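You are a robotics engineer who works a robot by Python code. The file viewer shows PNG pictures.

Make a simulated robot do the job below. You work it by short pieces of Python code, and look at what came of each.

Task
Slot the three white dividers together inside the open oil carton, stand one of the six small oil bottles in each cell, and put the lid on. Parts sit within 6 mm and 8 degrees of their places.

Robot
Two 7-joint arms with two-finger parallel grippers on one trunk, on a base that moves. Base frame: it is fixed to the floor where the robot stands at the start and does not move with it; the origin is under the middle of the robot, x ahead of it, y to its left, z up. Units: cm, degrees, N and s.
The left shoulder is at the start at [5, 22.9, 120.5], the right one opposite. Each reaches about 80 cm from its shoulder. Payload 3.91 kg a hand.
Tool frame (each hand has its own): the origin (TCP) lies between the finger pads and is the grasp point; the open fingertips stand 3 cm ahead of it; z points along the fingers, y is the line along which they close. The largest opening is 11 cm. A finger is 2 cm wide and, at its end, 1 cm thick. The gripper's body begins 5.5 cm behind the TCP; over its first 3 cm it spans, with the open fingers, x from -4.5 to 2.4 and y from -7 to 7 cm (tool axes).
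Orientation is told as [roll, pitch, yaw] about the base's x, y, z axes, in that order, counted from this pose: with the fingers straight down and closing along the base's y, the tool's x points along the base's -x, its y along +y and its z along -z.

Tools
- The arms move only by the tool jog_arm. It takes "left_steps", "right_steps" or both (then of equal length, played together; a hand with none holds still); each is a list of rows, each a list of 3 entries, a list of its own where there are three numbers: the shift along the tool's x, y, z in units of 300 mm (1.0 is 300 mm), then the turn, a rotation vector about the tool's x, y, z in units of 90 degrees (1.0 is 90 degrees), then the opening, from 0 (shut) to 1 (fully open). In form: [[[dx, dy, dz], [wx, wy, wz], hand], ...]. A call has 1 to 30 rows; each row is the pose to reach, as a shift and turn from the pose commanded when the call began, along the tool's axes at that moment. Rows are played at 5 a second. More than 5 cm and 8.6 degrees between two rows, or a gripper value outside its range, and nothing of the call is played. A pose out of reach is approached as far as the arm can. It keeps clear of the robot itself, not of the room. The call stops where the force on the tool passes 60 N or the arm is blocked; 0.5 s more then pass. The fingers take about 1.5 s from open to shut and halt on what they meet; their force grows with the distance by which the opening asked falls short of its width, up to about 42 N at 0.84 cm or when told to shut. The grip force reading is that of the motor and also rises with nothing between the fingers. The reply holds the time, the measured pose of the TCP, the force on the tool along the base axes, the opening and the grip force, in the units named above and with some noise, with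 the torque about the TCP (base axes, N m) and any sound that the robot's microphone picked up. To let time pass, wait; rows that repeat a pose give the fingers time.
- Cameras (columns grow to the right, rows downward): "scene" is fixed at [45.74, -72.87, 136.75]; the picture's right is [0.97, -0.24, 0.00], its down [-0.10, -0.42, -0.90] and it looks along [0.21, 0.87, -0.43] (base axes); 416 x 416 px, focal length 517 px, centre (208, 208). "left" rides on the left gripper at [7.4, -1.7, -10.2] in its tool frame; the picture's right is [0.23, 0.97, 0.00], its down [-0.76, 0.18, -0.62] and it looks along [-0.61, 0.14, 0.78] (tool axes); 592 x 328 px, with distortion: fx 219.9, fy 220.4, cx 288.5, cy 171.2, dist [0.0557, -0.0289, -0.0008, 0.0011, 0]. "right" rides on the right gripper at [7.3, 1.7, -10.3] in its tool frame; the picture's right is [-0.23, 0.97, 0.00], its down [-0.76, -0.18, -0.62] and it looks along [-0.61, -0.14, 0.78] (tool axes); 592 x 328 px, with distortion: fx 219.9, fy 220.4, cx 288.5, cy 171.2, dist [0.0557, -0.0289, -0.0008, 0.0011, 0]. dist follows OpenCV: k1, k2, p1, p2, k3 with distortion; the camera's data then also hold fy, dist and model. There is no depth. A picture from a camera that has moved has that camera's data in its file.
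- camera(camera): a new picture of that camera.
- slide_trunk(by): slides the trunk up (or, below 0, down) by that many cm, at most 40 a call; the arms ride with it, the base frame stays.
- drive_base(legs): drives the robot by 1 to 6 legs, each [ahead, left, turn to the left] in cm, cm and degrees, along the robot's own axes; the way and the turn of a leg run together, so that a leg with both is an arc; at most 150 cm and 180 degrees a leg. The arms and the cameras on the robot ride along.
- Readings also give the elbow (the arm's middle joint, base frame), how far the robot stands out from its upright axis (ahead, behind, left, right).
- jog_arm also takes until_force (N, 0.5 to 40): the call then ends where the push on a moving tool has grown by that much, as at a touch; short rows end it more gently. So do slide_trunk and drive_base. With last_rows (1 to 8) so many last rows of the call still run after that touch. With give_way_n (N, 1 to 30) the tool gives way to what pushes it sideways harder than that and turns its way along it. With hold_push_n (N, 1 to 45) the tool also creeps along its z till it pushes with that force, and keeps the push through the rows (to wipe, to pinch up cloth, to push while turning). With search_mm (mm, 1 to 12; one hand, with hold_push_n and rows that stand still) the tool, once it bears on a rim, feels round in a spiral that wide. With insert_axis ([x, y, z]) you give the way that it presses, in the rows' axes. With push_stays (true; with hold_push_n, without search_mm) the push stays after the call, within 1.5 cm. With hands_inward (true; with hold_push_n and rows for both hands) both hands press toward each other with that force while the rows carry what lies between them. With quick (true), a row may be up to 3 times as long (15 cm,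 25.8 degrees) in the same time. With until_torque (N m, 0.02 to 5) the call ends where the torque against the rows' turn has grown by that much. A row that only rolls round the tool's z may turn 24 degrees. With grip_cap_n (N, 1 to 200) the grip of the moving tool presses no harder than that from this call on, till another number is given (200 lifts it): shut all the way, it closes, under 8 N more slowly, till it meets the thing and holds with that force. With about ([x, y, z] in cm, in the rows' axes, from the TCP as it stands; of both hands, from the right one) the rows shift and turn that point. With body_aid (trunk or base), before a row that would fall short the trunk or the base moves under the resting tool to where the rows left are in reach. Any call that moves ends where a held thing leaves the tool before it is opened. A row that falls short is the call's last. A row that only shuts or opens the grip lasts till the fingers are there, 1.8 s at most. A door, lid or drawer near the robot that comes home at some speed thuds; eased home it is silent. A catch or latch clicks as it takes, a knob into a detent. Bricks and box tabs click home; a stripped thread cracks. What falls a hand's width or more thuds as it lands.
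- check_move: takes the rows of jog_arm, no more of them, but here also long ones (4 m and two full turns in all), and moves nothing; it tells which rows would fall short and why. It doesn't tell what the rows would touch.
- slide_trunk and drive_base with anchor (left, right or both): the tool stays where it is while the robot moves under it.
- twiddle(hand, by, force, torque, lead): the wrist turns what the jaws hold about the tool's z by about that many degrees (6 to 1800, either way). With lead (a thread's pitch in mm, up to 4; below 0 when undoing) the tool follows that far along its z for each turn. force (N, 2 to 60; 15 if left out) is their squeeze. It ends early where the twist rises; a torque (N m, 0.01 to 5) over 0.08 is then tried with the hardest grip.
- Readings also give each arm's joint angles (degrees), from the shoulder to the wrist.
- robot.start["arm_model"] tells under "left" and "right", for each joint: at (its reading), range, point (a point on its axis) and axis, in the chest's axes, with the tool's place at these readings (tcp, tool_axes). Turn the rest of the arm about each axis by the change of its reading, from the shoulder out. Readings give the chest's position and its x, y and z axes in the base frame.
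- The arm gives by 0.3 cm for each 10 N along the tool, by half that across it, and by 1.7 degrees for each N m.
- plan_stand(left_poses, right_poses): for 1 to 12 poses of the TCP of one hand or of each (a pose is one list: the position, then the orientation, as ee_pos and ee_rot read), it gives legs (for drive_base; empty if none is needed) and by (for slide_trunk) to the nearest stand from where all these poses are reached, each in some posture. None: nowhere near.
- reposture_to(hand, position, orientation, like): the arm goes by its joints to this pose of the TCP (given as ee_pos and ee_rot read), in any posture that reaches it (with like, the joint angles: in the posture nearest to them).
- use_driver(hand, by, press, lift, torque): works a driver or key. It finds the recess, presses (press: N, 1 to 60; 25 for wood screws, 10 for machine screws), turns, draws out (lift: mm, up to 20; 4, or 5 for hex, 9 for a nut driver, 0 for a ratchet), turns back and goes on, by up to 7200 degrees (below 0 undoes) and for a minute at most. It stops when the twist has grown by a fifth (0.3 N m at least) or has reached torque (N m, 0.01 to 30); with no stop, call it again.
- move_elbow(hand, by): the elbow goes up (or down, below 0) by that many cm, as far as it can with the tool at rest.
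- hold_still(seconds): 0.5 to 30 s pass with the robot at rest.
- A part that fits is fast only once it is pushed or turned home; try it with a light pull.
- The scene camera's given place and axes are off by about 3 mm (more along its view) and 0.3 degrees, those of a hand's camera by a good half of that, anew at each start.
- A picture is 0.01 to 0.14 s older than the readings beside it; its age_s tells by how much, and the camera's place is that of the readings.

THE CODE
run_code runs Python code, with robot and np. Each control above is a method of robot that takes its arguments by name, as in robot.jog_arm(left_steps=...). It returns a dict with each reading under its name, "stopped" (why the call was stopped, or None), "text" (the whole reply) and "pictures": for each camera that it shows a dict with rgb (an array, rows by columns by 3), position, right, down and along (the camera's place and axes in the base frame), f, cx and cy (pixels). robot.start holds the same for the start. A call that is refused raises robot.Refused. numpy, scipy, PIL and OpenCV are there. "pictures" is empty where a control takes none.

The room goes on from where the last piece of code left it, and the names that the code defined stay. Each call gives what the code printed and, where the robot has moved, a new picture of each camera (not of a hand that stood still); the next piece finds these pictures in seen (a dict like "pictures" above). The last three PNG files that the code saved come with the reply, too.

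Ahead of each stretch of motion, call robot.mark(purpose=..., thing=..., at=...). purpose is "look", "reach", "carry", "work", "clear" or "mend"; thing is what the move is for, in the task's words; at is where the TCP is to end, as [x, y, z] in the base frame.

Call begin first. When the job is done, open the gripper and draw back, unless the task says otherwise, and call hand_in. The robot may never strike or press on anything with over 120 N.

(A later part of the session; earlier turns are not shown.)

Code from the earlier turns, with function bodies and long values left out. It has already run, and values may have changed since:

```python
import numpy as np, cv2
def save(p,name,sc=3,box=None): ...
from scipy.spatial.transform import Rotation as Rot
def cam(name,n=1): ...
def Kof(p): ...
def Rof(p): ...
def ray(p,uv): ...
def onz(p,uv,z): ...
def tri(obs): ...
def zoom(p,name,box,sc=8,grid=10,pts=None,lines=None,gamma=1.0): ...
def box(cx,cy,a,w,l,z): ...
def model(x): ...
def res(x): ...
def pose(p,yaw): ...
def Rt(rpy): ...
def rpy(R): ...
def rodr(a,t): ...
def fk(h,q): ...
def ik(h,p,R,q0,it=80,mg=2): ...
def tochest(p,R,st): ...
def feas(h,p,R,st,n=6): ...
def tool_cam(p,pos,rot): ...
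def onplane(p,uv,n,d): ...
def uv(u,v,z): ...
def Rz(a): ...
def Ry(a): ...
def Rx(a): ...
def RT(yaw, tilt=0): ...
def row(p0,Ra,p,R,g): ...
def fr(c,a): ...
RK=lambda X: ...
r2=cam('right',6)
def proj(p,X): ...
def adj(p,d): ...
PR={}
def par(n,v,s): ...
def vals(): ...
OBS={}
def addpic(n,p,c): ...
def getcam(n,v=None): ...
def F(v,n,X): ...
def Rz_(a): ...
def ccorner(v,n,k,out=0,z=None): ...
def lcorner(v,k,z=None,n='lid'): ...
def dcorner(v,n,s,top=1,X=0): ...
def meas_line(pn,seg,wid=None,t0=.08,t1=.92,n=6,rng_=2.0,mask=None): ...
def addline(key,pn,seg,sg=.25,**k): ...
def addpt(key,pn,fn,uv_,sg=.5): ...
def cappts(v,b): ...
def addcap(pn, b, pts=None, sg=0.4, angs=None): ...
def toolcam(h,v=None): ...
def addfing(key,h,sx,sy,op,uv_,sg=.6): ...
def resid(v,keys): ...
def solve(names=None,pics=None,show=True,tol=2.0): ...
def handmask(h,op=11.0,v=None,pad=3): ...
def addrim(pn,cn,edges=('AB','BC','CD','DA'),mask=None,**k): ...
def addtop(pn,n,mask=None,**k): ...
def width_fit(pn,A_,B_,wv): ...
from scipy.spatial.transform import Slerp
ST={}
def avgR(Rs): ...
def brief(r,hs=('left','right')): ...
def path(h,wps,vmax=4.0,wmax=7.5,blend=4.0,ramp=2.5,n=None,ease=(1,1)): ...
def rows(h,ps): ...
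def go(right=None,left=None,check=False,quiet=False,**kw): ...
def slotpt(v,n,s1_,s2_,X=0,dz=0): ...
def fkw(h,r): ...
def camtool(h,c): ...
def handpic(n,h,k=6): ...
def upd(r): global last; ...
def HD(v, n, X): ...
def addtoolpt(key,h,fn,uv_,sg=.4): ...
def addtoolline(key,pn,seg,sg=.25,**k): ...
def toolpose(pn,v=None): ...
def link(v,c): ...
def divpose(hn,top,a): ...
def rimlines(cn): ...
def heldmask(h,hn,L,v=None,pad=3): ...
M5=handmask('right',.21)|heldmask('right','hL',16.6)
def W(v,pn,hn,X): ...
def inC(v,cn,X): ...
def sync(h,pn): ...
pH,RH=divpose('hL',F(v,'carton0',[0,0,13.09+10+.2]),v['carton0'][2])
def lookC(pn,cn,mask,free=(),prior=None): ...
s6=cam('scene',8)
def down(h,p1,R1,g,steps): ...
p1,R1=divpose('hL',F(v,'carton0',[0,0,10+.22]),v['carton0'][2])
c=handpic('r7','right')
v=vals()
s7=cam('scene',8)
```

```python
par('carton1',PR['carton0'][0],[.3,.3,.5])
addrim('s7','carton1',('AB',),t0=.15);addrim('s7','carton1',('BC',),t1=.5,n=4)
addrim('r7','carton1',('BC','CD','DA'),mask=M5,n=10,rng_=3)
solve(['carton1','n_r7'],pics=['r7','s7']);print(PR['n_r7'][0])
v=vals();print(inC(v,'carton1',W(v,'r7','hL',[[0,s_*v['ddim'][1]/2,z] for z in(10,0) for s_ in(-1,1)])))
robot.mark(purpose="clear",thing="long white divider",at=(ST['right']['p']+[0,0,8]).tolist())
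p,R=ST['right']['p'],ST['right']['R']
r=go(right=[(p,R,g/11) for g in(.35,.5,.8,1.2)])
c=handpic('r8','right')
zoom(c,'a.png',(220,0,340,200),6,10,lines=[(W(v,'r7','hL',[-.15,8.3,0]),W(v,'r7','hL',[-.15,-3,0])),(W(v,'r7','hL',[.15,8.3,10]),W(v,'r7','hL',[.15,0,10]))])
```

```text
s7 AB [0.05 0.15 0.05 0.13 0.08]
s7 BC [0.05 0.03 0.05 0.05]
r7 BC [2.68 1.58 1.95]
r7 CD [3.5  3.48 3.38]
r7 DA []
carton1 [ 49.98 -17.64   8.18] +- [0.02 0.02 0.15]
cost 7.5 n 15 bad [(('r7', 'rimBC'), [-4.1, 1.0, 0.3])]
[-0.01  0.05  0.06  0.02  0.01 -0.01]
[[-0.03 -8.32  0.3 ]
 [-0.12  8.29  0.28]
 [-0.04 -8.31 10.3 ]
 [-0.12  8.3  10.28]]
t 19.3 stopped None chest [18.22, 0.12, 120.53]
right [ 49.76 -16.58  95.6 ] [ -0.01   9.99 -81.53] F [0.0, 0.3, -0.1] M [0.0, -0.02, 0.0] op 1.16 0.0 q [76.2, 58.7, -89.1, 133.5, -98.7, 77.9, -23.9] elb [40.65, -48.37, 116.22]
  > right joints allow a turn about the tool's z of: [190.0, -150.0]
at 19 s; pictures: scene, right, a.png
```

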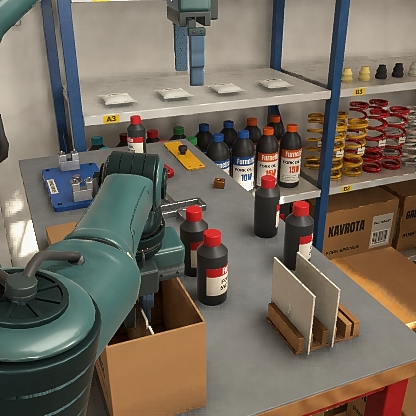

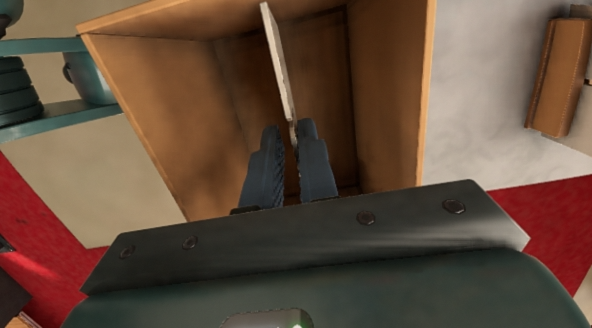

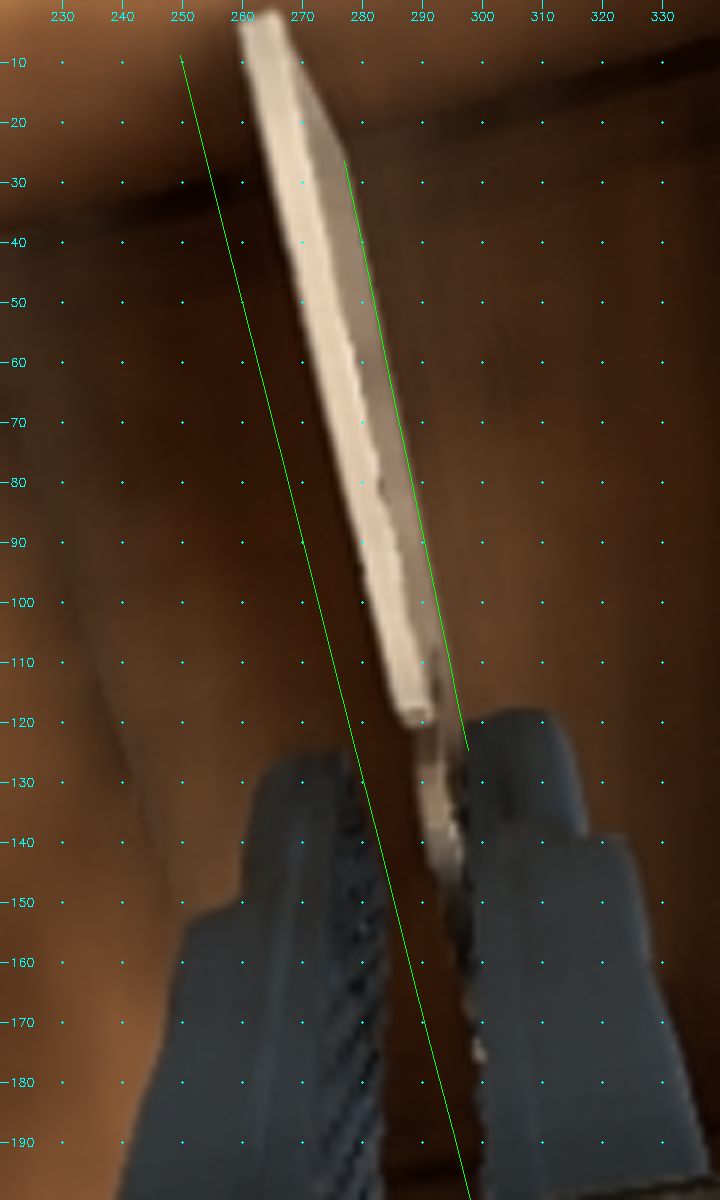

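```python
for k in[('r7','rimBC'),('r7','rimCD')]:OBS.pop(k,None)
v=vals();CA=v['carton1'][2]
def holdpose(th,Yc,d,X=-.05,cn='carton1'):
    # lower tip corner at Y=-Yc, d below the divider's top
    R=RT(PR[cn][0][2]-90+.1,-th);return F(vals(),cn,[X,-Yc,10.3-d])-R@np.array([-.97,0,2.97]),R
def boxes(h,op):
    B_=[((-2.25,2.25),(-5.9,5.9),(-7.4,-5.35)),((-2.6,2.6),(-5.9,5.9),(-11,-7.4)),((-4.7,-2.3),(-2.2,2.2),(-11.5,-6.3)),((-3.6,3.6),(-3.6,3.6),(-23,-11))]
    cy=1.7 if h=='right' else -1.7
    B_+=[((6.1,9.8),(cy-1.7,cy+1.7),(-13.0,-9.3)),((2,8),(cy-.8,cy+.8),(-13,-10.5))]
    for s_ in(-1,1):
        o=op/2
        B_+=[((-.97,.97),sorted((s_*o,s_*(o+1))),(.2,3)),((-.97,.97),sorted((s_*o,s_*(o+1.55))),(-4.4,.2)),((-1.2,1.2),sorted((s_*o,s_*(o+1.55))),(-5.4,-4.4))]
    return B_
def cloud(B_,st=.35):
    out=[]
    for b in B_:
        ax=[np.linspace(lo,hi,max(2,int((hi-lo)/st)+1)) for lo,hi in b]
        for i in range(3):
            a=list(ax);a[i]=np.array(b[i]);out.append(np.stack(np.meshgrid(*a),-1).reshape(-1,3))
    return np.concatenate(out)
def bdist(Pl,B_):
    return np.min([np.linalg.norm(np.maximum(0,np.maximum(np.array(b)[:,0]-Pl,Pl-np.array(b)[:,1])),axis=1).min() for b in B_])
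def hh(pr,Rr,opr,pl,Rl,opl): return bdist((cloud(boxes('right',opr))@Rr.T+pr-pl)@Rl,boxes('left',opl))
def hc(h,p,R,op,cn='carton1'):
    Pl=inC(vals(),cn,cloud(boxes(h,op),.2)@R.T+p);a,b=5.55,8.39
    return bdist(Pl,[((a,a+.3),(-b,b),(0,13.1)),((-a-.3,-a),(-b,b),(0,13.1)),((-a,a),(b,b+.3),(0,13.1)),((-a,a),(-b-.3,-b),(0,13.1))])
print(proj(getcam('s0'),r2['position']))
st=(18.25,.08,-.1,120.5)
for th,Yc,d in((45,3.0,1.6),(50,2.2,1.5)):
    pr,Rr=holdpose(th,Yc,d);print('hold',th,pr,'rim clear',hc('right',pr,Rr,1.0),feas('right',pr,Rr,st))
    for yaw,X in((CA,2.7),(CA+180,-2.7)):
        for t in(10,15):
            Rl=RT(yaw,-t)
            for z in(24.5,15.3,10.8):
                pl=F(v,'carton1',[X,2.82,z]);q,e=feas('left',pl,Rl,st)
                print('  ',round(yaw),t,z,'gap %.2f rim %.2f'%(hh(pr,Rr,.3,pl,Rl,.3),hc('left',pl,Rl,.3)),q.round(0),round(e,2))
for t in(10,15):
  for z in(10.8,25):print(t,z,feas('left',F(v,'s1',[0,2.7,z]),RT(98.8,-t),st))
```

```text
[[99.35 93.52]]
hold 45 [ 50.56 -22.01  96.48] rim clear 0.6488612711631256 (array([ 44.58,  79.64, -62.1 , 120.97, -61.65,  59.83, -73.68]), np.float64(0.0007367021446481787))
   8 10 24.5 gap 4.07 rim 8.62 [ 116.  -11. -104.   79.  -50.   78.  -91.] 0.0
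   8 10 15.3 gap 0.97 rim 2.22 [ 107.  -13. -110.   81.  -58.   69.  -89.] 0.0
   8 10 10.8 gap 2.75 rim 1.44 [ 102.  -14. -114.   80.  -61.   66.  -89.] 0.0
   8 15 24.5 gap 4.06 rim 8.68 [ 114.  -11. -104.   76.  -47.   80.  -93.] 0.0
   8 15 15.3 gap 0.97 rim 2.35 [ 105.  -12. -110.   78.  -54.   72.  -93.] 0.0
   8 15 10.8 gap 2.74 rim 1.19 [ 100.  -13. -113.   77.  -58.   68.  -93.] 0.0
   188 10 24.5 gap 4.56 rim 8.62 [ 140.  -19. -109.   94.  -49.   61.  103.] 0.0
   188 10 15.3 gap 1.96 rim 2.22 [ 103.  -17. -101.   96.  -87.   79.  120.] 0.0
   188 10 10.8 gap 2.87 rim 1.44 [ 108.  -21. -112.   95.  -84.   66.  121.] 0.0
   188 15 24.5 gap 4.79 rim 8.68 [ 144.  -21. -110.   96.  -51.   60.  106.] 0.0
   188 15 15.3 gap 2.66 rim 2.35 [ 116.  -21. -108.   98.  -81.   69.  123.] 0.02
   188 15 10.8 gap 2.89 rim 1.19 [  85.  -17.  -98.   96. -108.   92.  123.] 0.01
hold 50 [ 50.48 -21.46  96.45] rim clear 0.45749280667004805 (array([ 42.23,  79.38, -61.69, 119.4 , -56.15,  58.25, -78.96]), np.float64(0.0014877662504395304))
   8 10 24.5 gap 4.72 rim 8.62 [ 116.  -11. -104.   79.  -50.   78.  -91.] 0.0
   8 10 15.3 gap 1.59 rim 2.22 [ 107.  -13. -110.   81.  -58.   69.  -89.] 0.0
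   8 10 10.8 gap 2.20 rim 1.44 [ 102.  -14. -114.   80.  -61.   66.  -89.] 0.0
   8 15 24.5 gap 4.70 rim 8.68 [ 114.  -11. -104.   76.  -47.   80.  -93.] 0.0
   8 15 15.3 gap 1.59 rim 2.35 [ 105.  -12. -110.   78.  -54.   72.  -93.] 0.0
   8 15 10.8 gap 2.22 rim 1.19 [ 100.  -13. -113.   77.  -58.   68.  -93.] 0.0
   188 10 24.5 gap 5.21 rim 8.62 [ 127.  -16. -101.   94.  -64.   72.  111.] 0.0
   188 10 15.3 gap 2.32 rim 2.22 [ 119.  -21. -111.   96.  -72.   63.  117.] 0.0
   188 10 10.8 gap 2.17 rim 1.44 [ 108.  -21. -112.   95.  -84.   66.  121.] 0.02
   188 15 24.5 gap 5.43 rim 8.68 [ 129.  -17. -101.   96.  -67.   73.  115.] 0.02
   188 15 15.3 gap 2.93 rim 2.35 [ 115.  -21. -108.   98.  -81.   70.  123.] 0.0
   188 15 10.8 gap 2.20 rim 1.19 [ 103.  -21. -109.   96.   87.  -73.  -54.] 0.0
10 10.8 (array([  97.34,  -15.76, -124.04,   44.49,  -52.58,   62.52,  -30.56]), np.float64(0.007598459403580521))
10 25 (array([ 111.72,  -15.13, -119.08,   42.81,  -44.99,   75.58,  -31.78]), np.float64(0.0024098354375218555))
15 10.8 (array([  98.05,  -12.04, -123.15,   50.15,  -52.06,   56.51,  -30.39]), np.float64(0.0029250366702461756))
15 25 (array([ 112.48,  -11.01, -118.09,   49.27,  -44.25,   69.29,  -31.02]), np.float64(0.016876117055389078))
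at 19 s; pictures: none, as the robot has not moved
```

```python
pr,Rr=holdpose(48,2.4,1.5);print(pr,hc('right',pr,Rr,1.0),hc('right',pr,Rr,.3))
for yaw,X,t in((CA,2.7,12),(CA+180,-2.7,12)):
    Rs=RT(98.8,-t);Rl=RT(yaw,-t)
    Lp=[(F(v,'s1',[0,2.7,18]),Rs,.27),(F(v,'s1',[0,2.7,10.8]),Rs,.27),(F(v,'s1',[0,2.7,25]),Rs,0),(F(v,'carton1',[X,2.82,25]),Rl,0)]+[(F(v,'carton1',[X,2.82,z]),Rl,0) for z in(22,19,17,15,13,10.8)]
    go(right=[(pr,Rr,.1)],left=Lp,check=True)
# how near does the check allow?
Rl=RT(CA,-12);Lp=[(F(v,'carton1',[2.7,2.82,25]),Rl,0)]+[(F(v,'carton1',[2.7,Y,15]),Rl,0) for Y in(2.82,2.3,1.8,1.3,.8,.3,-.2,-1,-2)]
go(right=[(pr,Rr,.1)],left=Lp,check=True)
```

```text
[ 50.5  -21.56  96.5 ] 0.5818437555552958 0.5822172438665305
10 rows: every row is in reach
10 rows: left hand would fall short: row 4, 5, 6, 7, 8, 9, 10 (row 4: joint 7 at its end (1 is at the shoulder); short by 8.3 cm and 90.0 degrees; another posture of the arm reaches the last pose; with body_aid the robot looks for a place from which the rows are in reach)
10 rows: every row is in reach
at 19 s; pictures: scene
```

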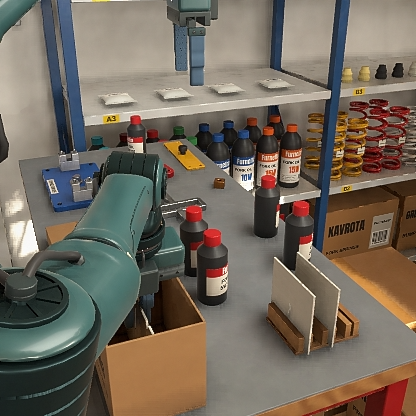

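```python
print(ST['left']['p'],rpy(ST['left']['R']))
p0,R0_=ST['right']['p'],ST['right']['R'];tc=inC(v,'carton1',p0+R0_@np.array([-.97,0,2.97]));print(tc)
n=9;s_=(1-np.cos(np.pi*np.arange(1,n+1)/n))/2
ps=[]
for s in s_:
    p,R=holdpose(10+38*s,-tc[1]+(2.4+tc[1])*s,(10.3-tc[2])+(1.6-(10.3-tc[2]))*s,X=tc[0]+(-.05-tc[0])*s);ps.append((p,R,1.2/11))
print([round(hc('right',p,R,1.2),2) for p,R,g in ps])
robot.mark(purpose="work",thing="long white divider (steady it upright)",at=ps[-1][0].tolist())
r=go(right=ps)
c=handpic('r9','right');v=vals()
zoom(c,'a.png',(60,0,520,230),3,20,lines=[(F(v,'carton1',[0,8.3,10.3]),F(v,'carton1',[0,-3,10.3]))]+[(ccorner(v,'carton1','C',-.15),ccorner(v,'carton1','D',-.15))])
```

```text
[ 62.78  11.34 121.57] [-0.04  0.    0.12]
[-0.07  0.64  7.51]
[np.float64(2.37), np.float64(2.29), np.float64(2.13), np.float64(1.68), np.float64(1.1), np.float64(1.02), np.float64(0.61), np.float64(0.63), np.float64(0.51)]
t 21.4 stopped None chest [18.23, 0.12, 120.53]
right [ 50.49 -21.75  96.43] [  0.48  47.82 -81.69] F [-0.4, 0.2, -0.1] M [-0.02, -0.01, -0.01] op 1.16 0.1 q [62.2, 81.1, -83.0, 120.6, -55.5, 55.1, -79.0] elb [29.52, -53.26, 117.64]
  > right joints allow a turn about the tool's z of: [250.0, -90.0]
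at 21 s; pictures: scene, right, a.png
```

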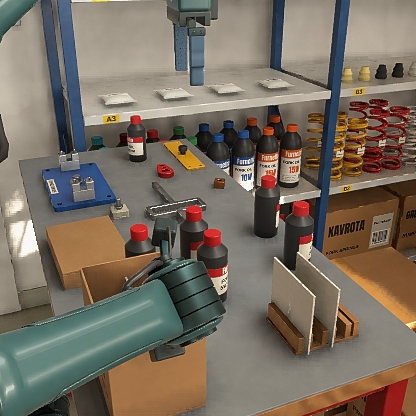

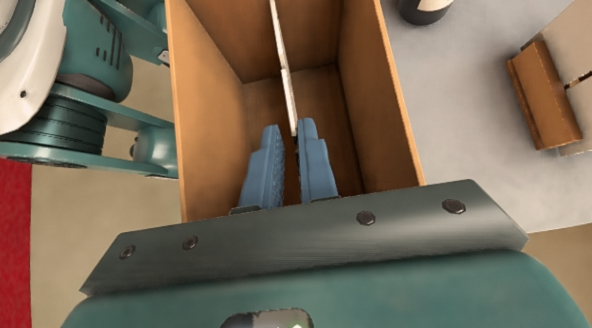

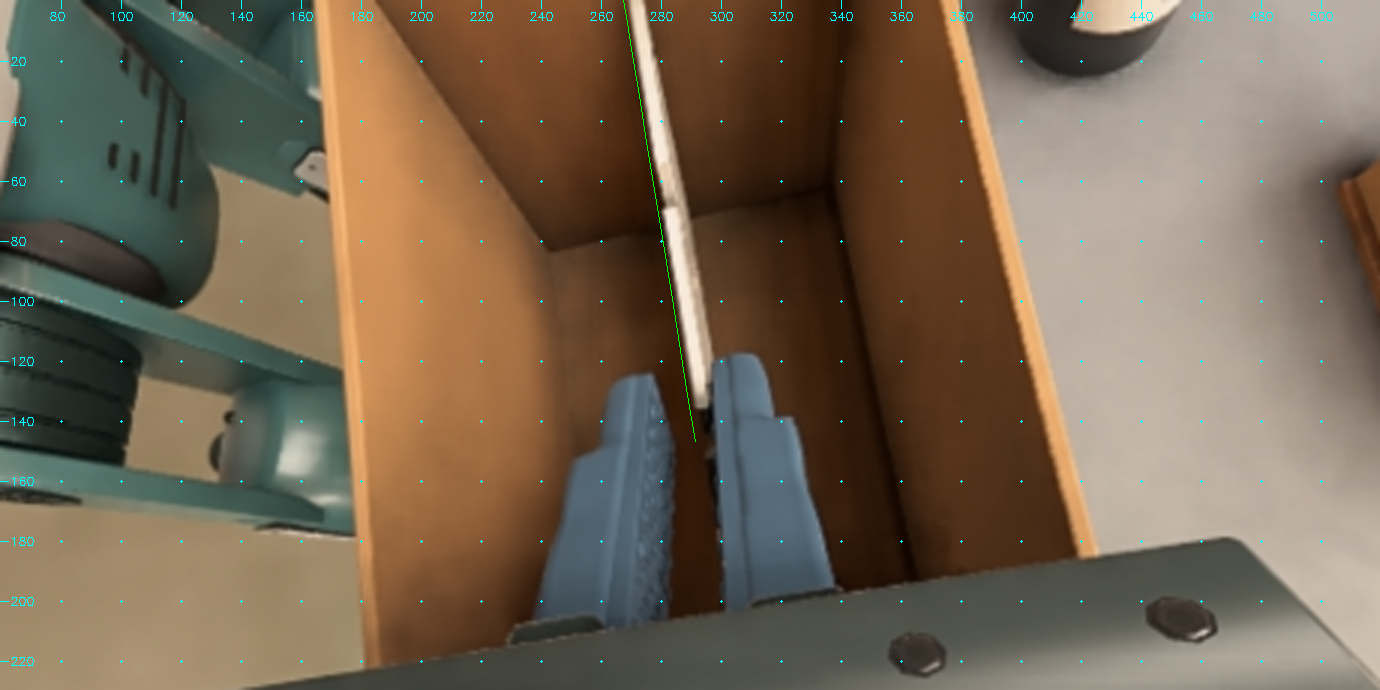

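```python
v=vals();Rs=RT(v['s1'][2]+90,-18);g1=F(v,'s1',[0,2.85,v['ddim'][2]+.3])
ps=path('left',[(g1+[-1,2.5,14],RT(v['s1'][2]+78,-16),3.2/11),(g1+[0,0,6],Rs,3/11)])
go(left=ps,check=True)
robot.mark(purpose="reach",thing="first short white divider",at=g1.tolist())
r=go(left=ps);print(ST['right']['p'],rpy(ST['right']['R']))
c=handpic('l10','left');v=vals()
zoom(c,'a.png',(150,0,450,230),5,10,lines=[(dcorner(v,n,-1),dcorner(v,n,1)) for n in('s1','s2')])
save(cam('right',3),'b.png',2)
```

```text
17 rows: every row is in reach
t 25.4 stopped None chest [18.22, 0.12, 120.49]
left [ 71.74 -12.16 101.69] [ 0.23 18.09 98.99] F [0.5, 0.1, 1.3] M [0.0, -0.02, 0.01] op 2.97 0.1 q [105.1, -8.8, -121.0, 55.4, -48.0, 57.2, -30.1] elb [53.24, 16.65, 127.26]
  > left joints allow a turn about the tool's z of: [150.0, -210.0]
[ 50.45 -21.7   96.4 ] [  0.42  47.78 -81.57]
at 25 s; pictures: scene, left, a.png, b.png
```

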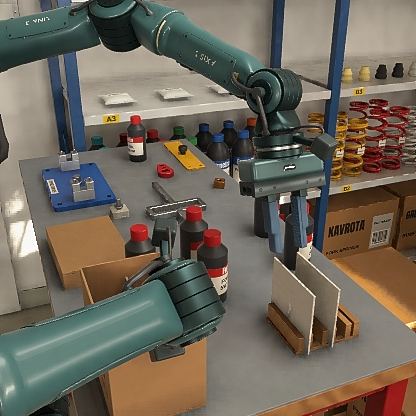

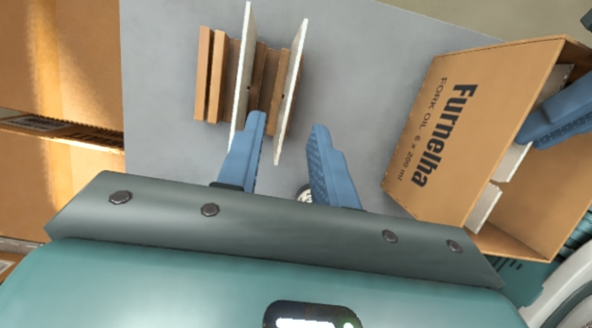

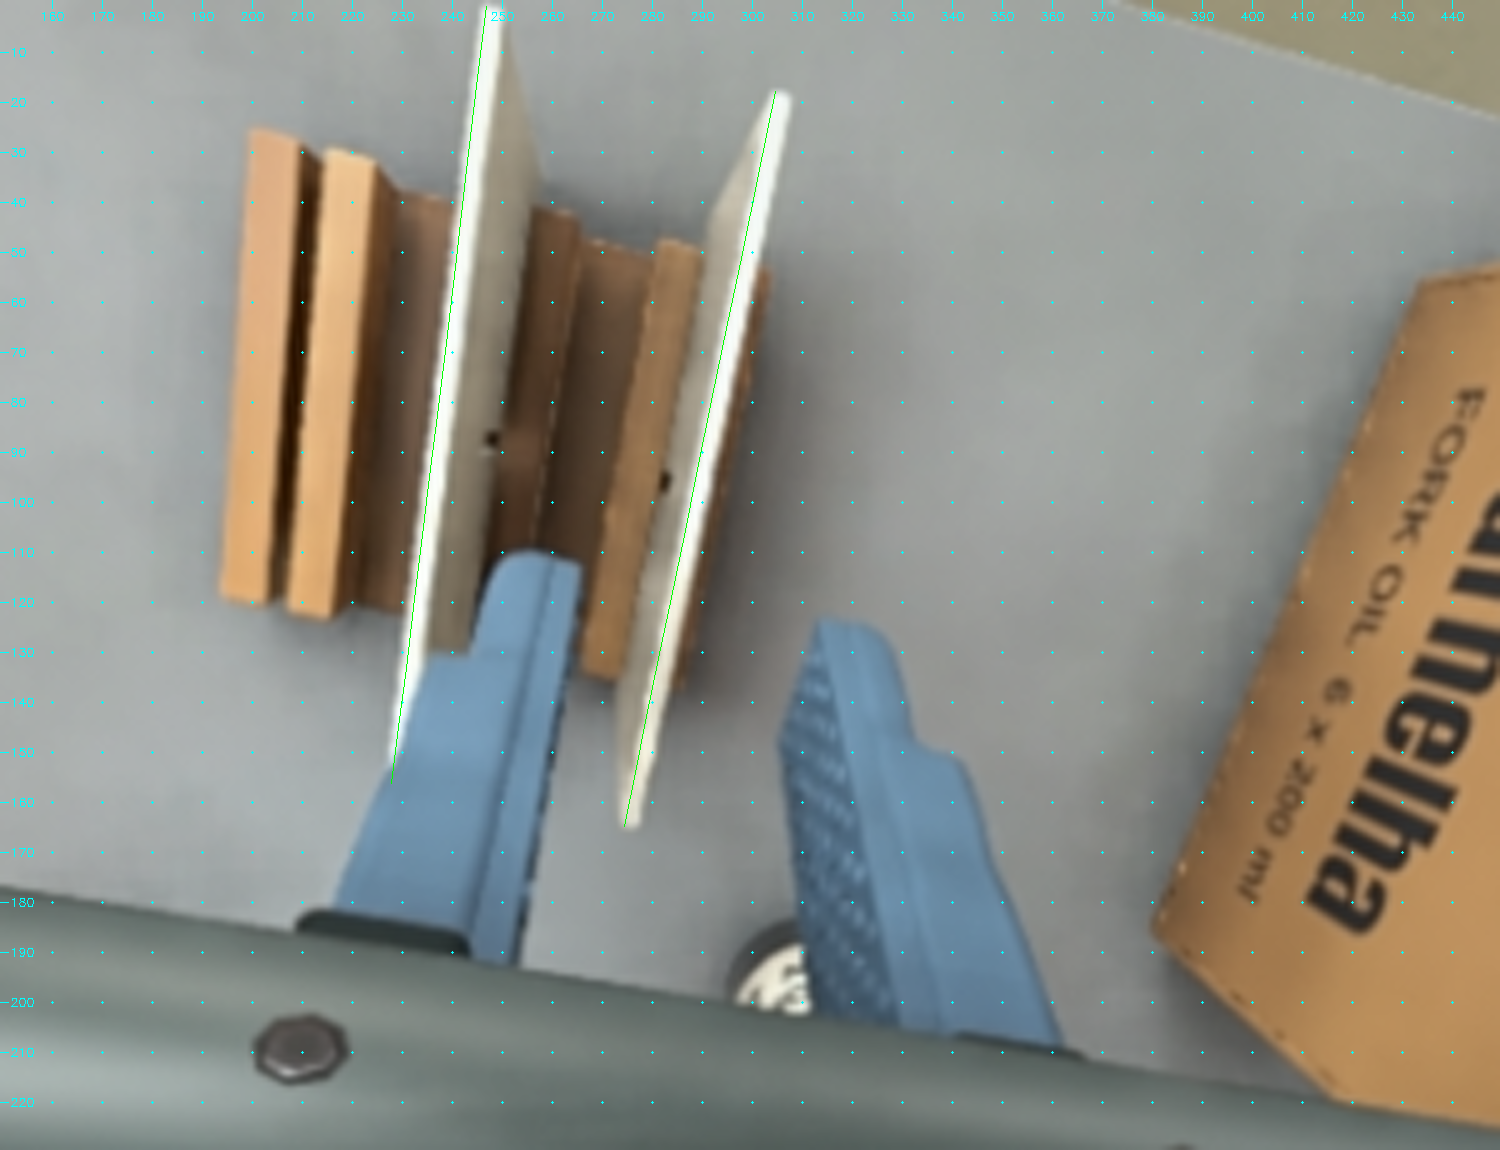

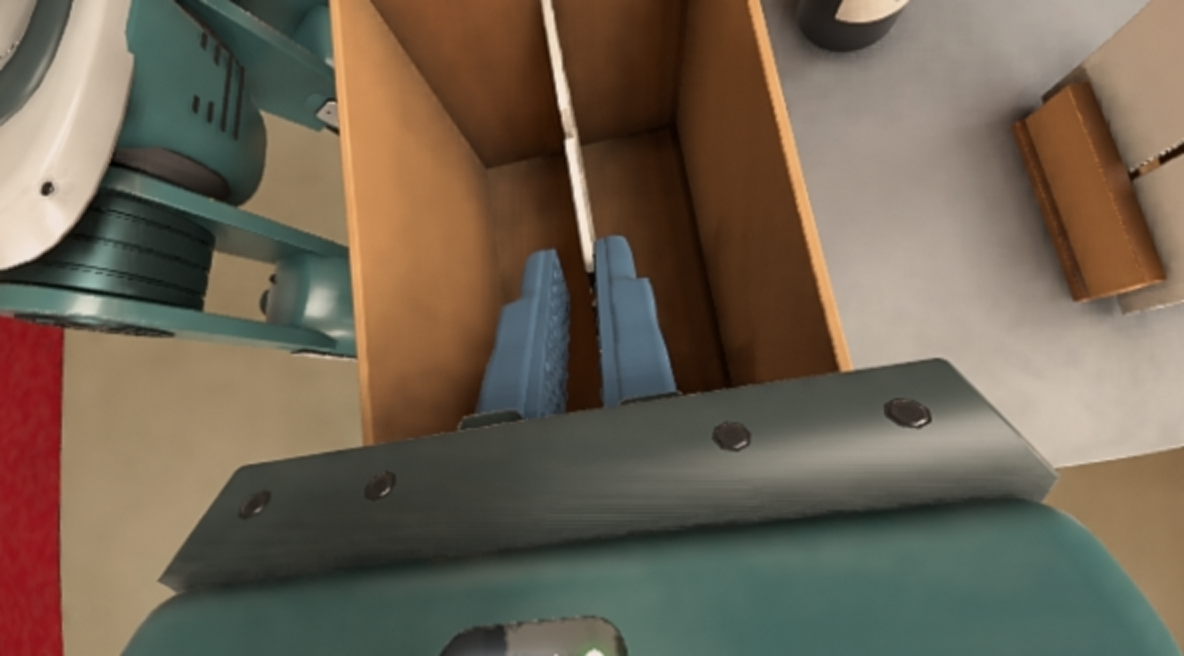

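```python
for k in list(OBS):
    if k[0] in('r7','s7') and k[1][:3]=='rim' and k[0]=='r7': del OBS[k]
M10=handmask('left',2.97)
for n,s_,u,w in[('s1',-1,306,17.8),('s1',1,275.8,165.3),('s2',-1,248.5,1.0)]: addpt(n+str(s_),'l10',lambda v,n=n,s_=s_:dcorner(v,n,s_),(u,w),.4 if n=='s1' else 1.0)
addtop('l10','s1',M10,n=8,t0=.04,t1=.96);addtop('l10','s2',M10,n=8)
addpt('cbB','l10',lambda v:ccorner(v,'carton0','B',.15,0),(433,56),.7);addpt('cbC','l10',lambda v:ccorner(v,'carton0','C',.15,0),(379.5,186),.7)
addrim('l10','carton0',('BC',),M10,rng_=3)
for i,(sx,sy,uv_) in enumerate([(1,-1,(266.2,112.2)),(1,1,(312.8,122.8)),(-1,1,(305,147.5))]):addfing('10_%d'%i,'left',sx,sy,2.97,uv_,.7)
solve(show=['m_left','m_right','s1','s2','n_l10','ddim','carton0','zt'])
sync('left','l10');v=vals();Rs=RT(v['s1'][2]+90,-18);g1=F(v,'s1',[0,2.85,v['ddim'][2]+.3])
ps=path('left',[(g1,Rs,1.8/11)],vmax=2.0,ramp=1.5)+[(g1,Rs,0.)]
r=go(left=ps);print(g1)
c=handpic('l11','left')
zoom(c,'a.png',(220,0,360,170),8,5,lines=[(dcorner(v,n,-1),dcorner(v,n,1)) for n in('s1','s2')])
```

```text
Traceback (most recent call last):
  File "code39", line 6, in <module>
    addtop('l10','s1',M10,n=8,t0=.04,t1=.96);addtop('l10','s2',M10,n=8)
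    ~~~~~~^^^^^^^^^^^^^^^^^^^^^^^^^^^^^^^^^^
TypeError: addtop() got multiple values for argument 'n'
at 25 s; pictures: none, as the robot has not moved
```

```python
addtop('l10','s1',M10,t0=.04,t1=.96);addtop('l10','s2',M10)
addpt('cbB','l10',lambda v:ccorner(v,'carton0','B',.15,0),(433,56),.7);addpt('cbC','l10',lambda v:ccorner(v,'carton0','C',.15,0),(379.5,186),.7)
addrim('l10','carton0',('BC',),M10,rng_=3)
for i,(sx,sy,uv_) in enumerate([(1,-1,(266.2,112.2)),(1,1,(312.8,122.8)),(-1,1,(305,147.5))]):addfing('10_%d'%i,'left',sx,sy,2.97,uv_,.7)
solve(show=['m_left','m_right','s1','s2','n_l10','ddim','carton0','zt'])
sync('left','l10');v=vals();Rs=RT(v['s1'][2]+90,-18);g1=F(v,'s1',[0,2.85,v['ddim'][2]+.3])
assert np.linalg.norm(g1-[71.8,-12.1,95.7])<.3
ps=path('left',[(g1,Rs,1.8/11)],vmax=2.0,ramp=1.5)+[(g1,Rs,0.)]
r=go(left=ps);print(g1)
c=handpic('l11','left')
zoom(c,'a.png',(220,0,360,170),8,5,lines=[(dcorner(v,n,-1),dcorner(v,n,1)) for n in('s1','s2')])
```

```text
l10 s1 [-1.45 -1.42 -1.37 -1.25 -1.1  -1.02]
l10 s2 [-1.22 -1.07 -1.   -0.87]
l10 BC [-2.37 -2.57 -2.1 ]
m_left [ 0.27  0.41  0.28  0.02 -0.05 -0.2 ] +- [0.03 0.05 0.07 0.09 0.07 0.06]
m_right [-0.06 -0.03  0.    0.13  0.1   0.11] +- [0.02 0.04 0.07 0.05 0.05 0.05]
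zt [85.03] +- [0.08]
carton0 [ 49.95 -17.63   8.22] +- [0.02 0.02 0.07]
ddim [10.96 16.6  10.43  9.98  2.82] +- [0.03 0.04 0.04 0.04 0.02]
s1 [ 72.22 -14.89   8.83] +- [0.02 0.03 0.09]
s2 [ 76.17 -14.27   8.82] +- [0.02 0.03 0.11]
n_l10 [-0.05 -0.03  0.02 -0.03  0.03  0.04] +- [0.03 0.03 0.03 0.06 0.06 0.06]
cost 95.5 n 567 bad [(('r3', 'm11'), [-1.0, -3.6])]
t 27.5 stopped None chest [18.22, 0.12, 120.49]
left [ 71.73 -12.07  95.79] [-0.27 17.88 98.36] F [0.1, -0.1, 0.4] M [-0.03, 0.12, 0.02] op 0.22 41.9 q [98.8, -9.9, -123.5, 53.9, -51.1, 52.4, -30.9] elb [53.05, 15.87, 124.05]
  > left joints allow a turn about the tool's z of: [140.0, -210.0]
[ 71.78 -12.07  95.75]
at 27 s; pictures: scene, left, a.png
```

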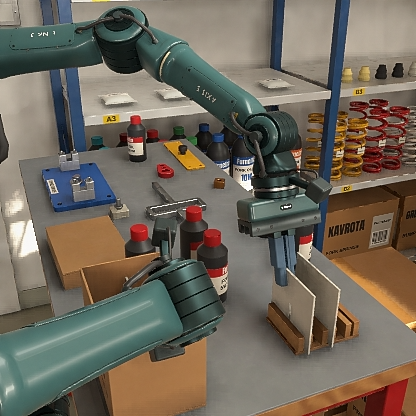

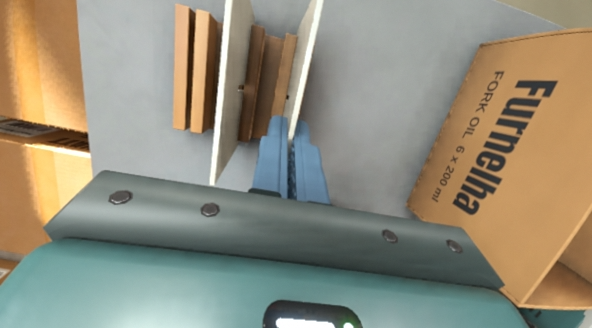

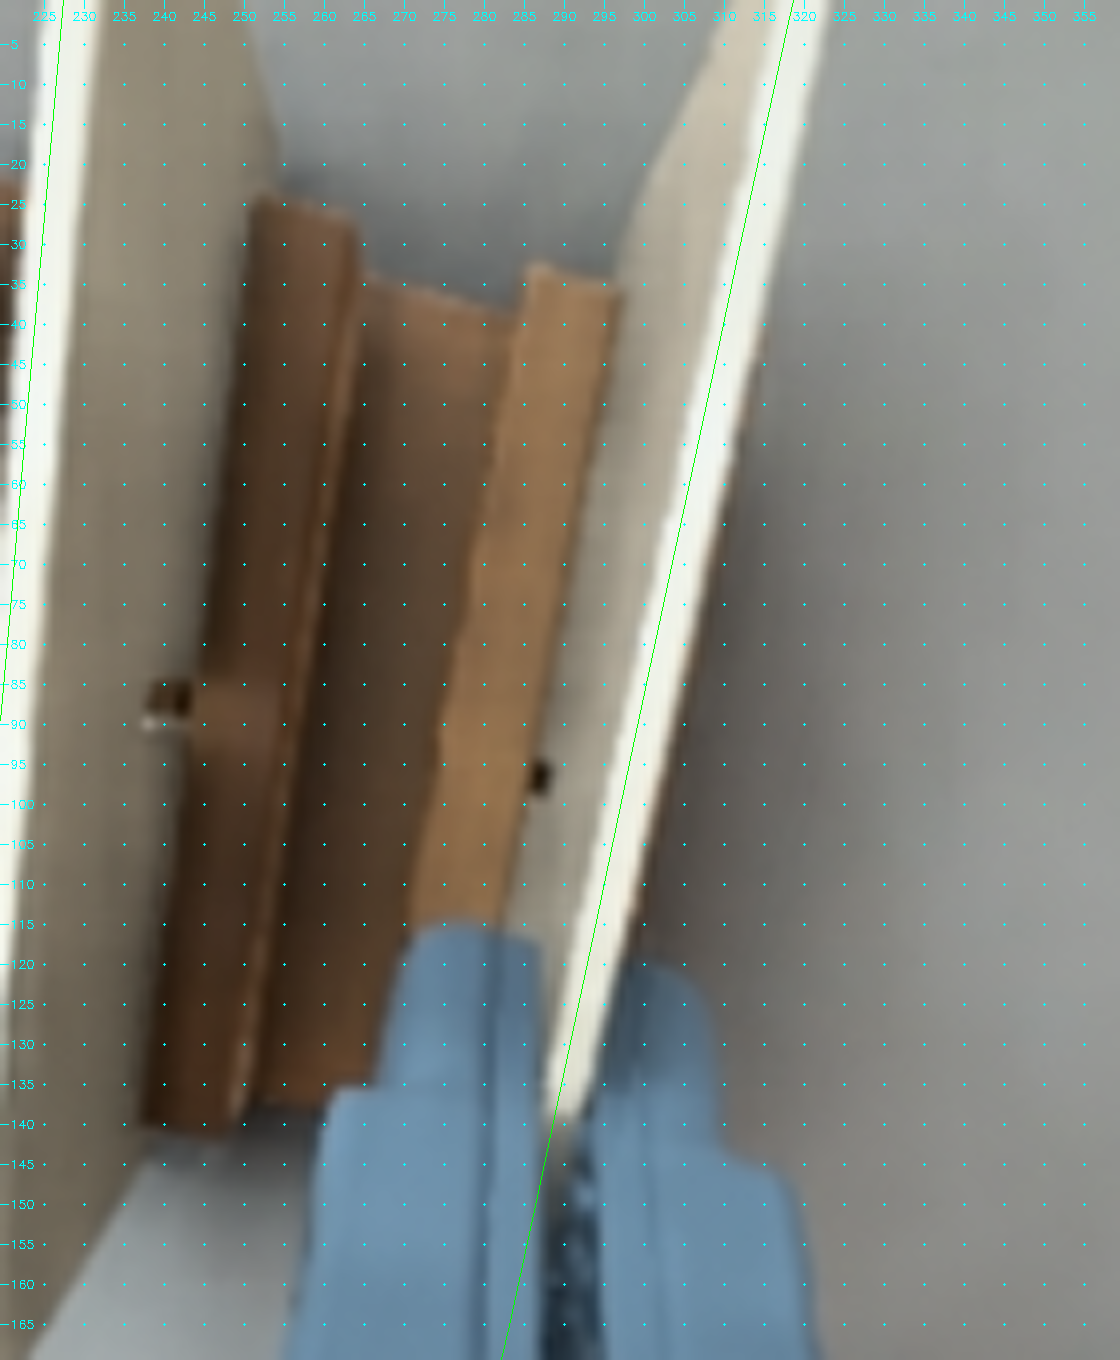

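```python
M11=handmask('left',.22)
addtop('l11','s2',M11,t0=.2,t1=.95)
zoom(getcam('l11'),'a.png',(195,150,245,195),14,5,pts=[dcorner(vals(),'s2',1)])
addpt('cbB','l11',lambda v:ccorner(v,'carton0','B',.15,0),(480.5,44),1.0);addpt('cbC','l11',lambda v:ccorner(v,'carton0','C',.15,0),(407,206.5),1.0)
def inithold(hn,pn,n,sgn,tilt):
    v=vals();p,R=toolpose(pn);x=R.T@(F(v,n,[0,0,v['ddim'][2]])-p)
    par(hn,[x[0],0,x[2],0,-tilt,0],[.5,.03,.5,.15,1,.15])
    def link(v,c):
        p,R=toolpose(pn,v);a=R@HD(v,hn,[0,5,v['ddim'][3]])+p;b=R@HD(v,hn,[0,-5,v['ddim'][3]])+p;m=Rz_(v[n][2]).T@((a+b)/2-F(v,n,[0,0,v['ddim'][2]-v['ddim'][3]]))
        return np.array([m[1]/.02,m[2]/.02,(a[2]-b[2])/.02])
    OBS[(pn,'link')]=link
inithold('h1','l11','s1',-1,18)
print(addtoolline('h1e','l11',lambda v:(HD(v,'h1',[.15,5,0]),HD(v,'h1',[.15,0,0]))))
solve(['h1','n_l11'],pics=['l11',None],show=['h1','n_l11'])
v=vals();zoom(getcam('l11'),'b.png',(270,0,330,125),10,5,gamma=1.5,pts=W(v,'l11','h1',[[-.15,5.46,10],[-.15,.2,5],[-.15,-.2,5],[-.15,5.46,7]]))
```

```text
l11 s2 [-0.87 -0.85 -0.67 -0.57 -0.8  -0.62]
[0.85 0.7  0.6  0.4  0.23 0.13]
h1 [  2.62  -0.02   1.17   0.03 -17.91  -0.16] +- [0.04 0.01 0.04 0.15 0.13 0.13]
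n_l11 [-0.03 -0.02  0.02 -0.03  0.05  0.03] +- [0.02 0.04 0.03 0.07 0.06 0.06]
cost 17.7 n 81 bad [(('l11', 'cbC'), [-2.9, -1.4])]
at 27 s; pictures: a.png, b.png
```

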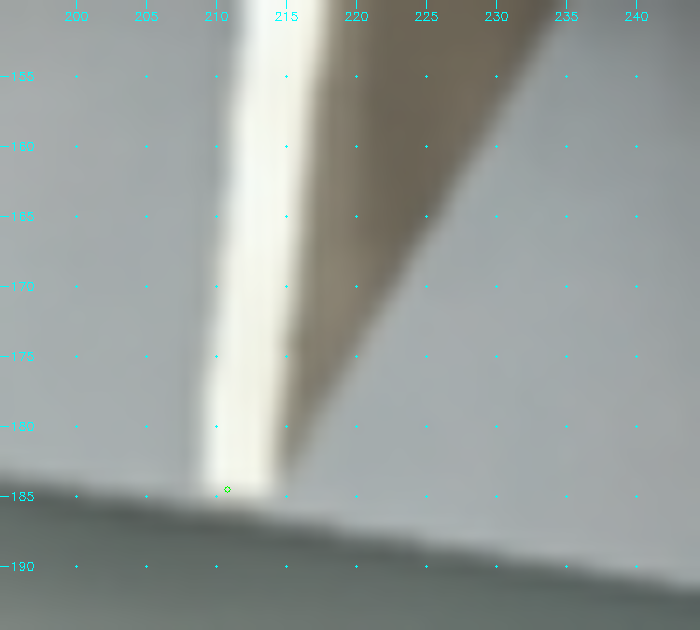

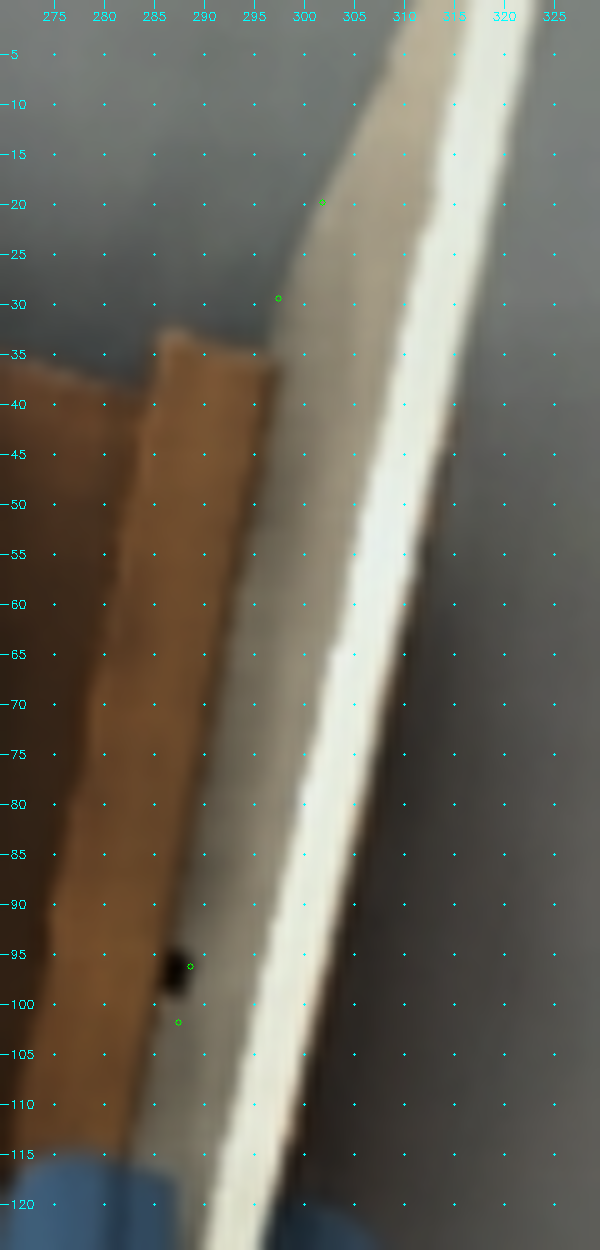

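```python
del OBS[('l11','cbC')]
addpt('s21','l11',lambda v:dcorner(v,'s2',1),(211.5,185.2),.5)
solve(['h1','n_l11'],pics=['l11',None],show=['h1','n_l11'])
c=handpic('r12','right');M12=handmask('right',1.16)
def addrim2(pn,cn,edges,mask,n=16,rng_=3.,sg=.3):
    for e in edges:
        v=vals();a,b=ccorner(v,cn,e[0]),ccorner(v,cn,e[1]);w=np.cross(b-a,[0,0,1]);w*=.3/np.linalg.norm(w)
        print(pn,e,addline('rim'+e,pn,lambda v,e=e:(ccorner(v,cn,e[0]),ccorner(v,cn,e[1])),wid=w,mask=mask,n=n,t0=.02,t1=.98,rng_=rng_,sg=sg))
addrim2('r12','carton0',('BC','DA'),M12)
solve(['n_r12'],pics=['r12'],show=['n_r12'])
v=vals();p,R=toolpose('r12');print(inC(v,'carton0',p),Rz_(v['carton0'][2]).T@R[:,1]*57.3,inC(v,'carton0',ST['right']['p']))
sync('left','l11')
pH,RH=divpose('h1',F(v,'carton0',[0,2.82,13.1+10+.7]),v['carton0'][2]+90);print(pH,rpy(RH))
p0,Rl0=ST['left']['p'],ST['left']['R'];sl=Slerp([0,1],Rot.from_matrix([Rl0,RH]))
psL=path('left',[(p0+[0,0,4],None,0,2.0),(p0+[0,0,11],None,0,3.5),(p0+[-2,0,15.5],sl(.15).as_matrix(),0,3.5),(pH+[4,1.2,1.8],sl(.92).as_matrix(),0),(pH,RH,0,2.0)],blend=3.0)
def divcloud(hn,L): return HD(vals(),hn,[[0,y,z] for y in np.linspace(-L/2,L/2,23) for z in np.linspace(0,10,21)])
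for p,R,g in psL:
    D=divcloud('h1',10.9)@R.T+p
    print(p,rpy(R)[2].round(),'hands %.1f div-right %.1f'%(hh(ST['right']['p'],ST['right']['R'],1,p,R,.3),bdist((D-ST['right']['p'])@ST['right']['R'],boxes('right',1))),'bottom %.1f'%(D[:,2].min()-85), 'xmax %.1f'%D[:,0].max())
go(left=psL,check=True)
```

```text
h1 [  2.61  -0.02   1.18   0.02 -17.9   -0.16] +- [0.04 0.01 0.04 0.15 0.13 0.13]
n_l11 [-0.03 -0.03  0.   -0.02  0.03  0.02] +- [0.02 0.03 0.03 0.06 0.06 0.06]
cost 14.3 n 81 bad []
r12 BC [ 0.5   0.4   0.33  0.23  0.15  0.13  0.   -0.05]
r12 DA [0.43 0.5  0.55 0.38 0.35 0.25 0.63 0.68 0.78]
n_r12 [ 0.01  0.01  0.04 -0.03 -0.01 -0.02] +- [0.02 0.04 0.01 0.06 0.06 0.05]
cost 2.5 n 17 bad []
[-0.08 -4.1  11.35] [57.3  -0.13  0.29] [-0.09 -4.1  11.38]
[ 52.36 -14.42 109.15] [ 0.   17.9   8.06]
[ 71.77 -12.08  96.17] 98.0 hands 13.6 div-right 17.2 bottom 0.8 xmax 73.1
[ 71.77 -12.08  97.35] 98.0 hands 13.7 div-right 17.1 bottom 2.0 xmax 73.1
[ 71.77 -12.08  99.62] 98.0 hands 14.1 div-right 16.8 bottom 4.3 xmax 73.1
[ 71.77 -12.08 102.47] 98.0 hands 14.7 div-right 16.7 bottom 7.1 xmax 73.1
[ 71.65 -12.08 105.75] 98.0 hands 14.6 div-right 16.6 bottom 10.4 xmax 73.0
[ 70.95 -12.08 108.59] 93.0 hands 14.9 div-right 15.1 bottom 13.3 xmax 71.5
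[ 70.07 -12.1  110.09] 85.0 hands 15.2 div-right 13.2 bottom 14.8 xmax 70.3
[ 68.82 -12.17 110.9 ] 78.0 hands 15.2 div-right 11.0 bottom 15.6 xmax 69.4
[ 67.14 -12.31 111.2 ] 71.0 hands 14.1 div-right 8.5 bottom 15.9 xmax 68.0
[ 65.62 -12.43 111.17] 63.0 hands 12.8 div-right 6.4 bottom 15.8 xmax 66.8
[ 64.19 -12.56 111.14] 56.0 hands 11.8 div-right 4.9 bottom 15.8 xmax 65.7
[ 62.77 -12.68 111.11] 49.0 hands 10.8 div-right 4.4 bottom 15.8 xmax 64.5
[ 61.34 -12.8  111.07] 41.0 hands 9.7 div-right 3.5 bottom 15.7 xmax 63.3
[ 59.92 -12.92 111.04] 34.0 hands 8.6 div-right 4.0 bottom 15.7 xmax 62.1
[ 58.28 -13.08 110.97] 26.0 hands 7.6 div-right 5.1 bottom 15.6 xmax 60.6
[ 56.65 -13.31 110.75] 19.0 hands 6.8 div-right 5.9 bottom 15.4 xmax 59.1
[ 55.2  -13.6  110.38] 14.0 hands 6.1 div-right 6.2 bottom 15.1 xmax 57.7
[ 53.75 -14.01 109.77] 11.0 hands 5.3 div-right 5.9 bottom 14.5 xmax 56.3
[ 52.71 -14.32 109.31] 9.0 hands 4.5 div-right 5.6 bottom 14.0 xmax 55.3
[ 52.36 -14.42 109.15] 8.0 hands 4.3 div-right 5.5 bottom 13.8 xmax 54.9
20 rows: every row is in reach
at 27 s; pictures: scene
```

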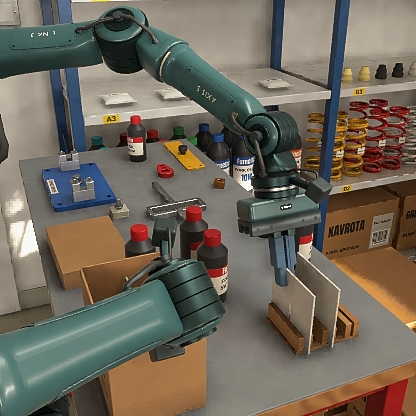

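```python
sync('right','r12');pr=F(v,'carton0',[-.01,-4.1,11.38]);Rr=RT(v['carton0'][2]-90,-47.8)
n=len(psL);psR=[(pr,Rr,1.2/11)]*(n-3)+[(pr,Rr,0.)]*3
robot.mark(purpose="carry",thing="first short white divider",at=(pH-[0,0,13.5]).tolist())
r=go(left=psL,right=psR)
cl=handpic('l13','left');cr=handpic('r13','right');v=vals()
Lline=[(F(v,'carton0',[0,8.3,10.3]),F(v,'carton0',[0,-3,10.3]))]
zoom(cl,'a.png',(130,0,480,230),4,10,lines=rimlines('carton0')+Lline)
zoom(cr,'b.png',(130,0,480,230),4,10,lines=Lline)
s13=cam('scene',8);save(s13,'c.png',3)
```

```text
t 31.9 stopped None chest [18.22, 0.12, 120.48]
left [ 52.43 -14.4  109.23] [ 0.13 17.96  8.2 ] F [0.9, 0.2, 0.9] M [-0.03, 0.0, 0.04] op 0.2 41.9 q [109.5, -10.0, -99.9, 74.4, -49.8, 83.6, -92.6] elb [52.01, 15.37, 130.11]
right [ 50.46 -21.57  96.42] [ -0.43  47.99 -81.93] F [-0.7, 0.0, 0.8] M [-0.02, 0.05, 0.02] op 0.23 41.7 q [62.2, 80.6, -82.9, 120.3, -55.3, 55.8, -78.8] elb [29.85, -53.13, 117.62]
  > left joints allow a turn about the tool's z of: [90.0, -160.0]
  > right joints allow a turn about the tool's z of: [250.0, -90.0]
at 32 s; pictures: scene, right, left, a.png, b.png, c.png
```

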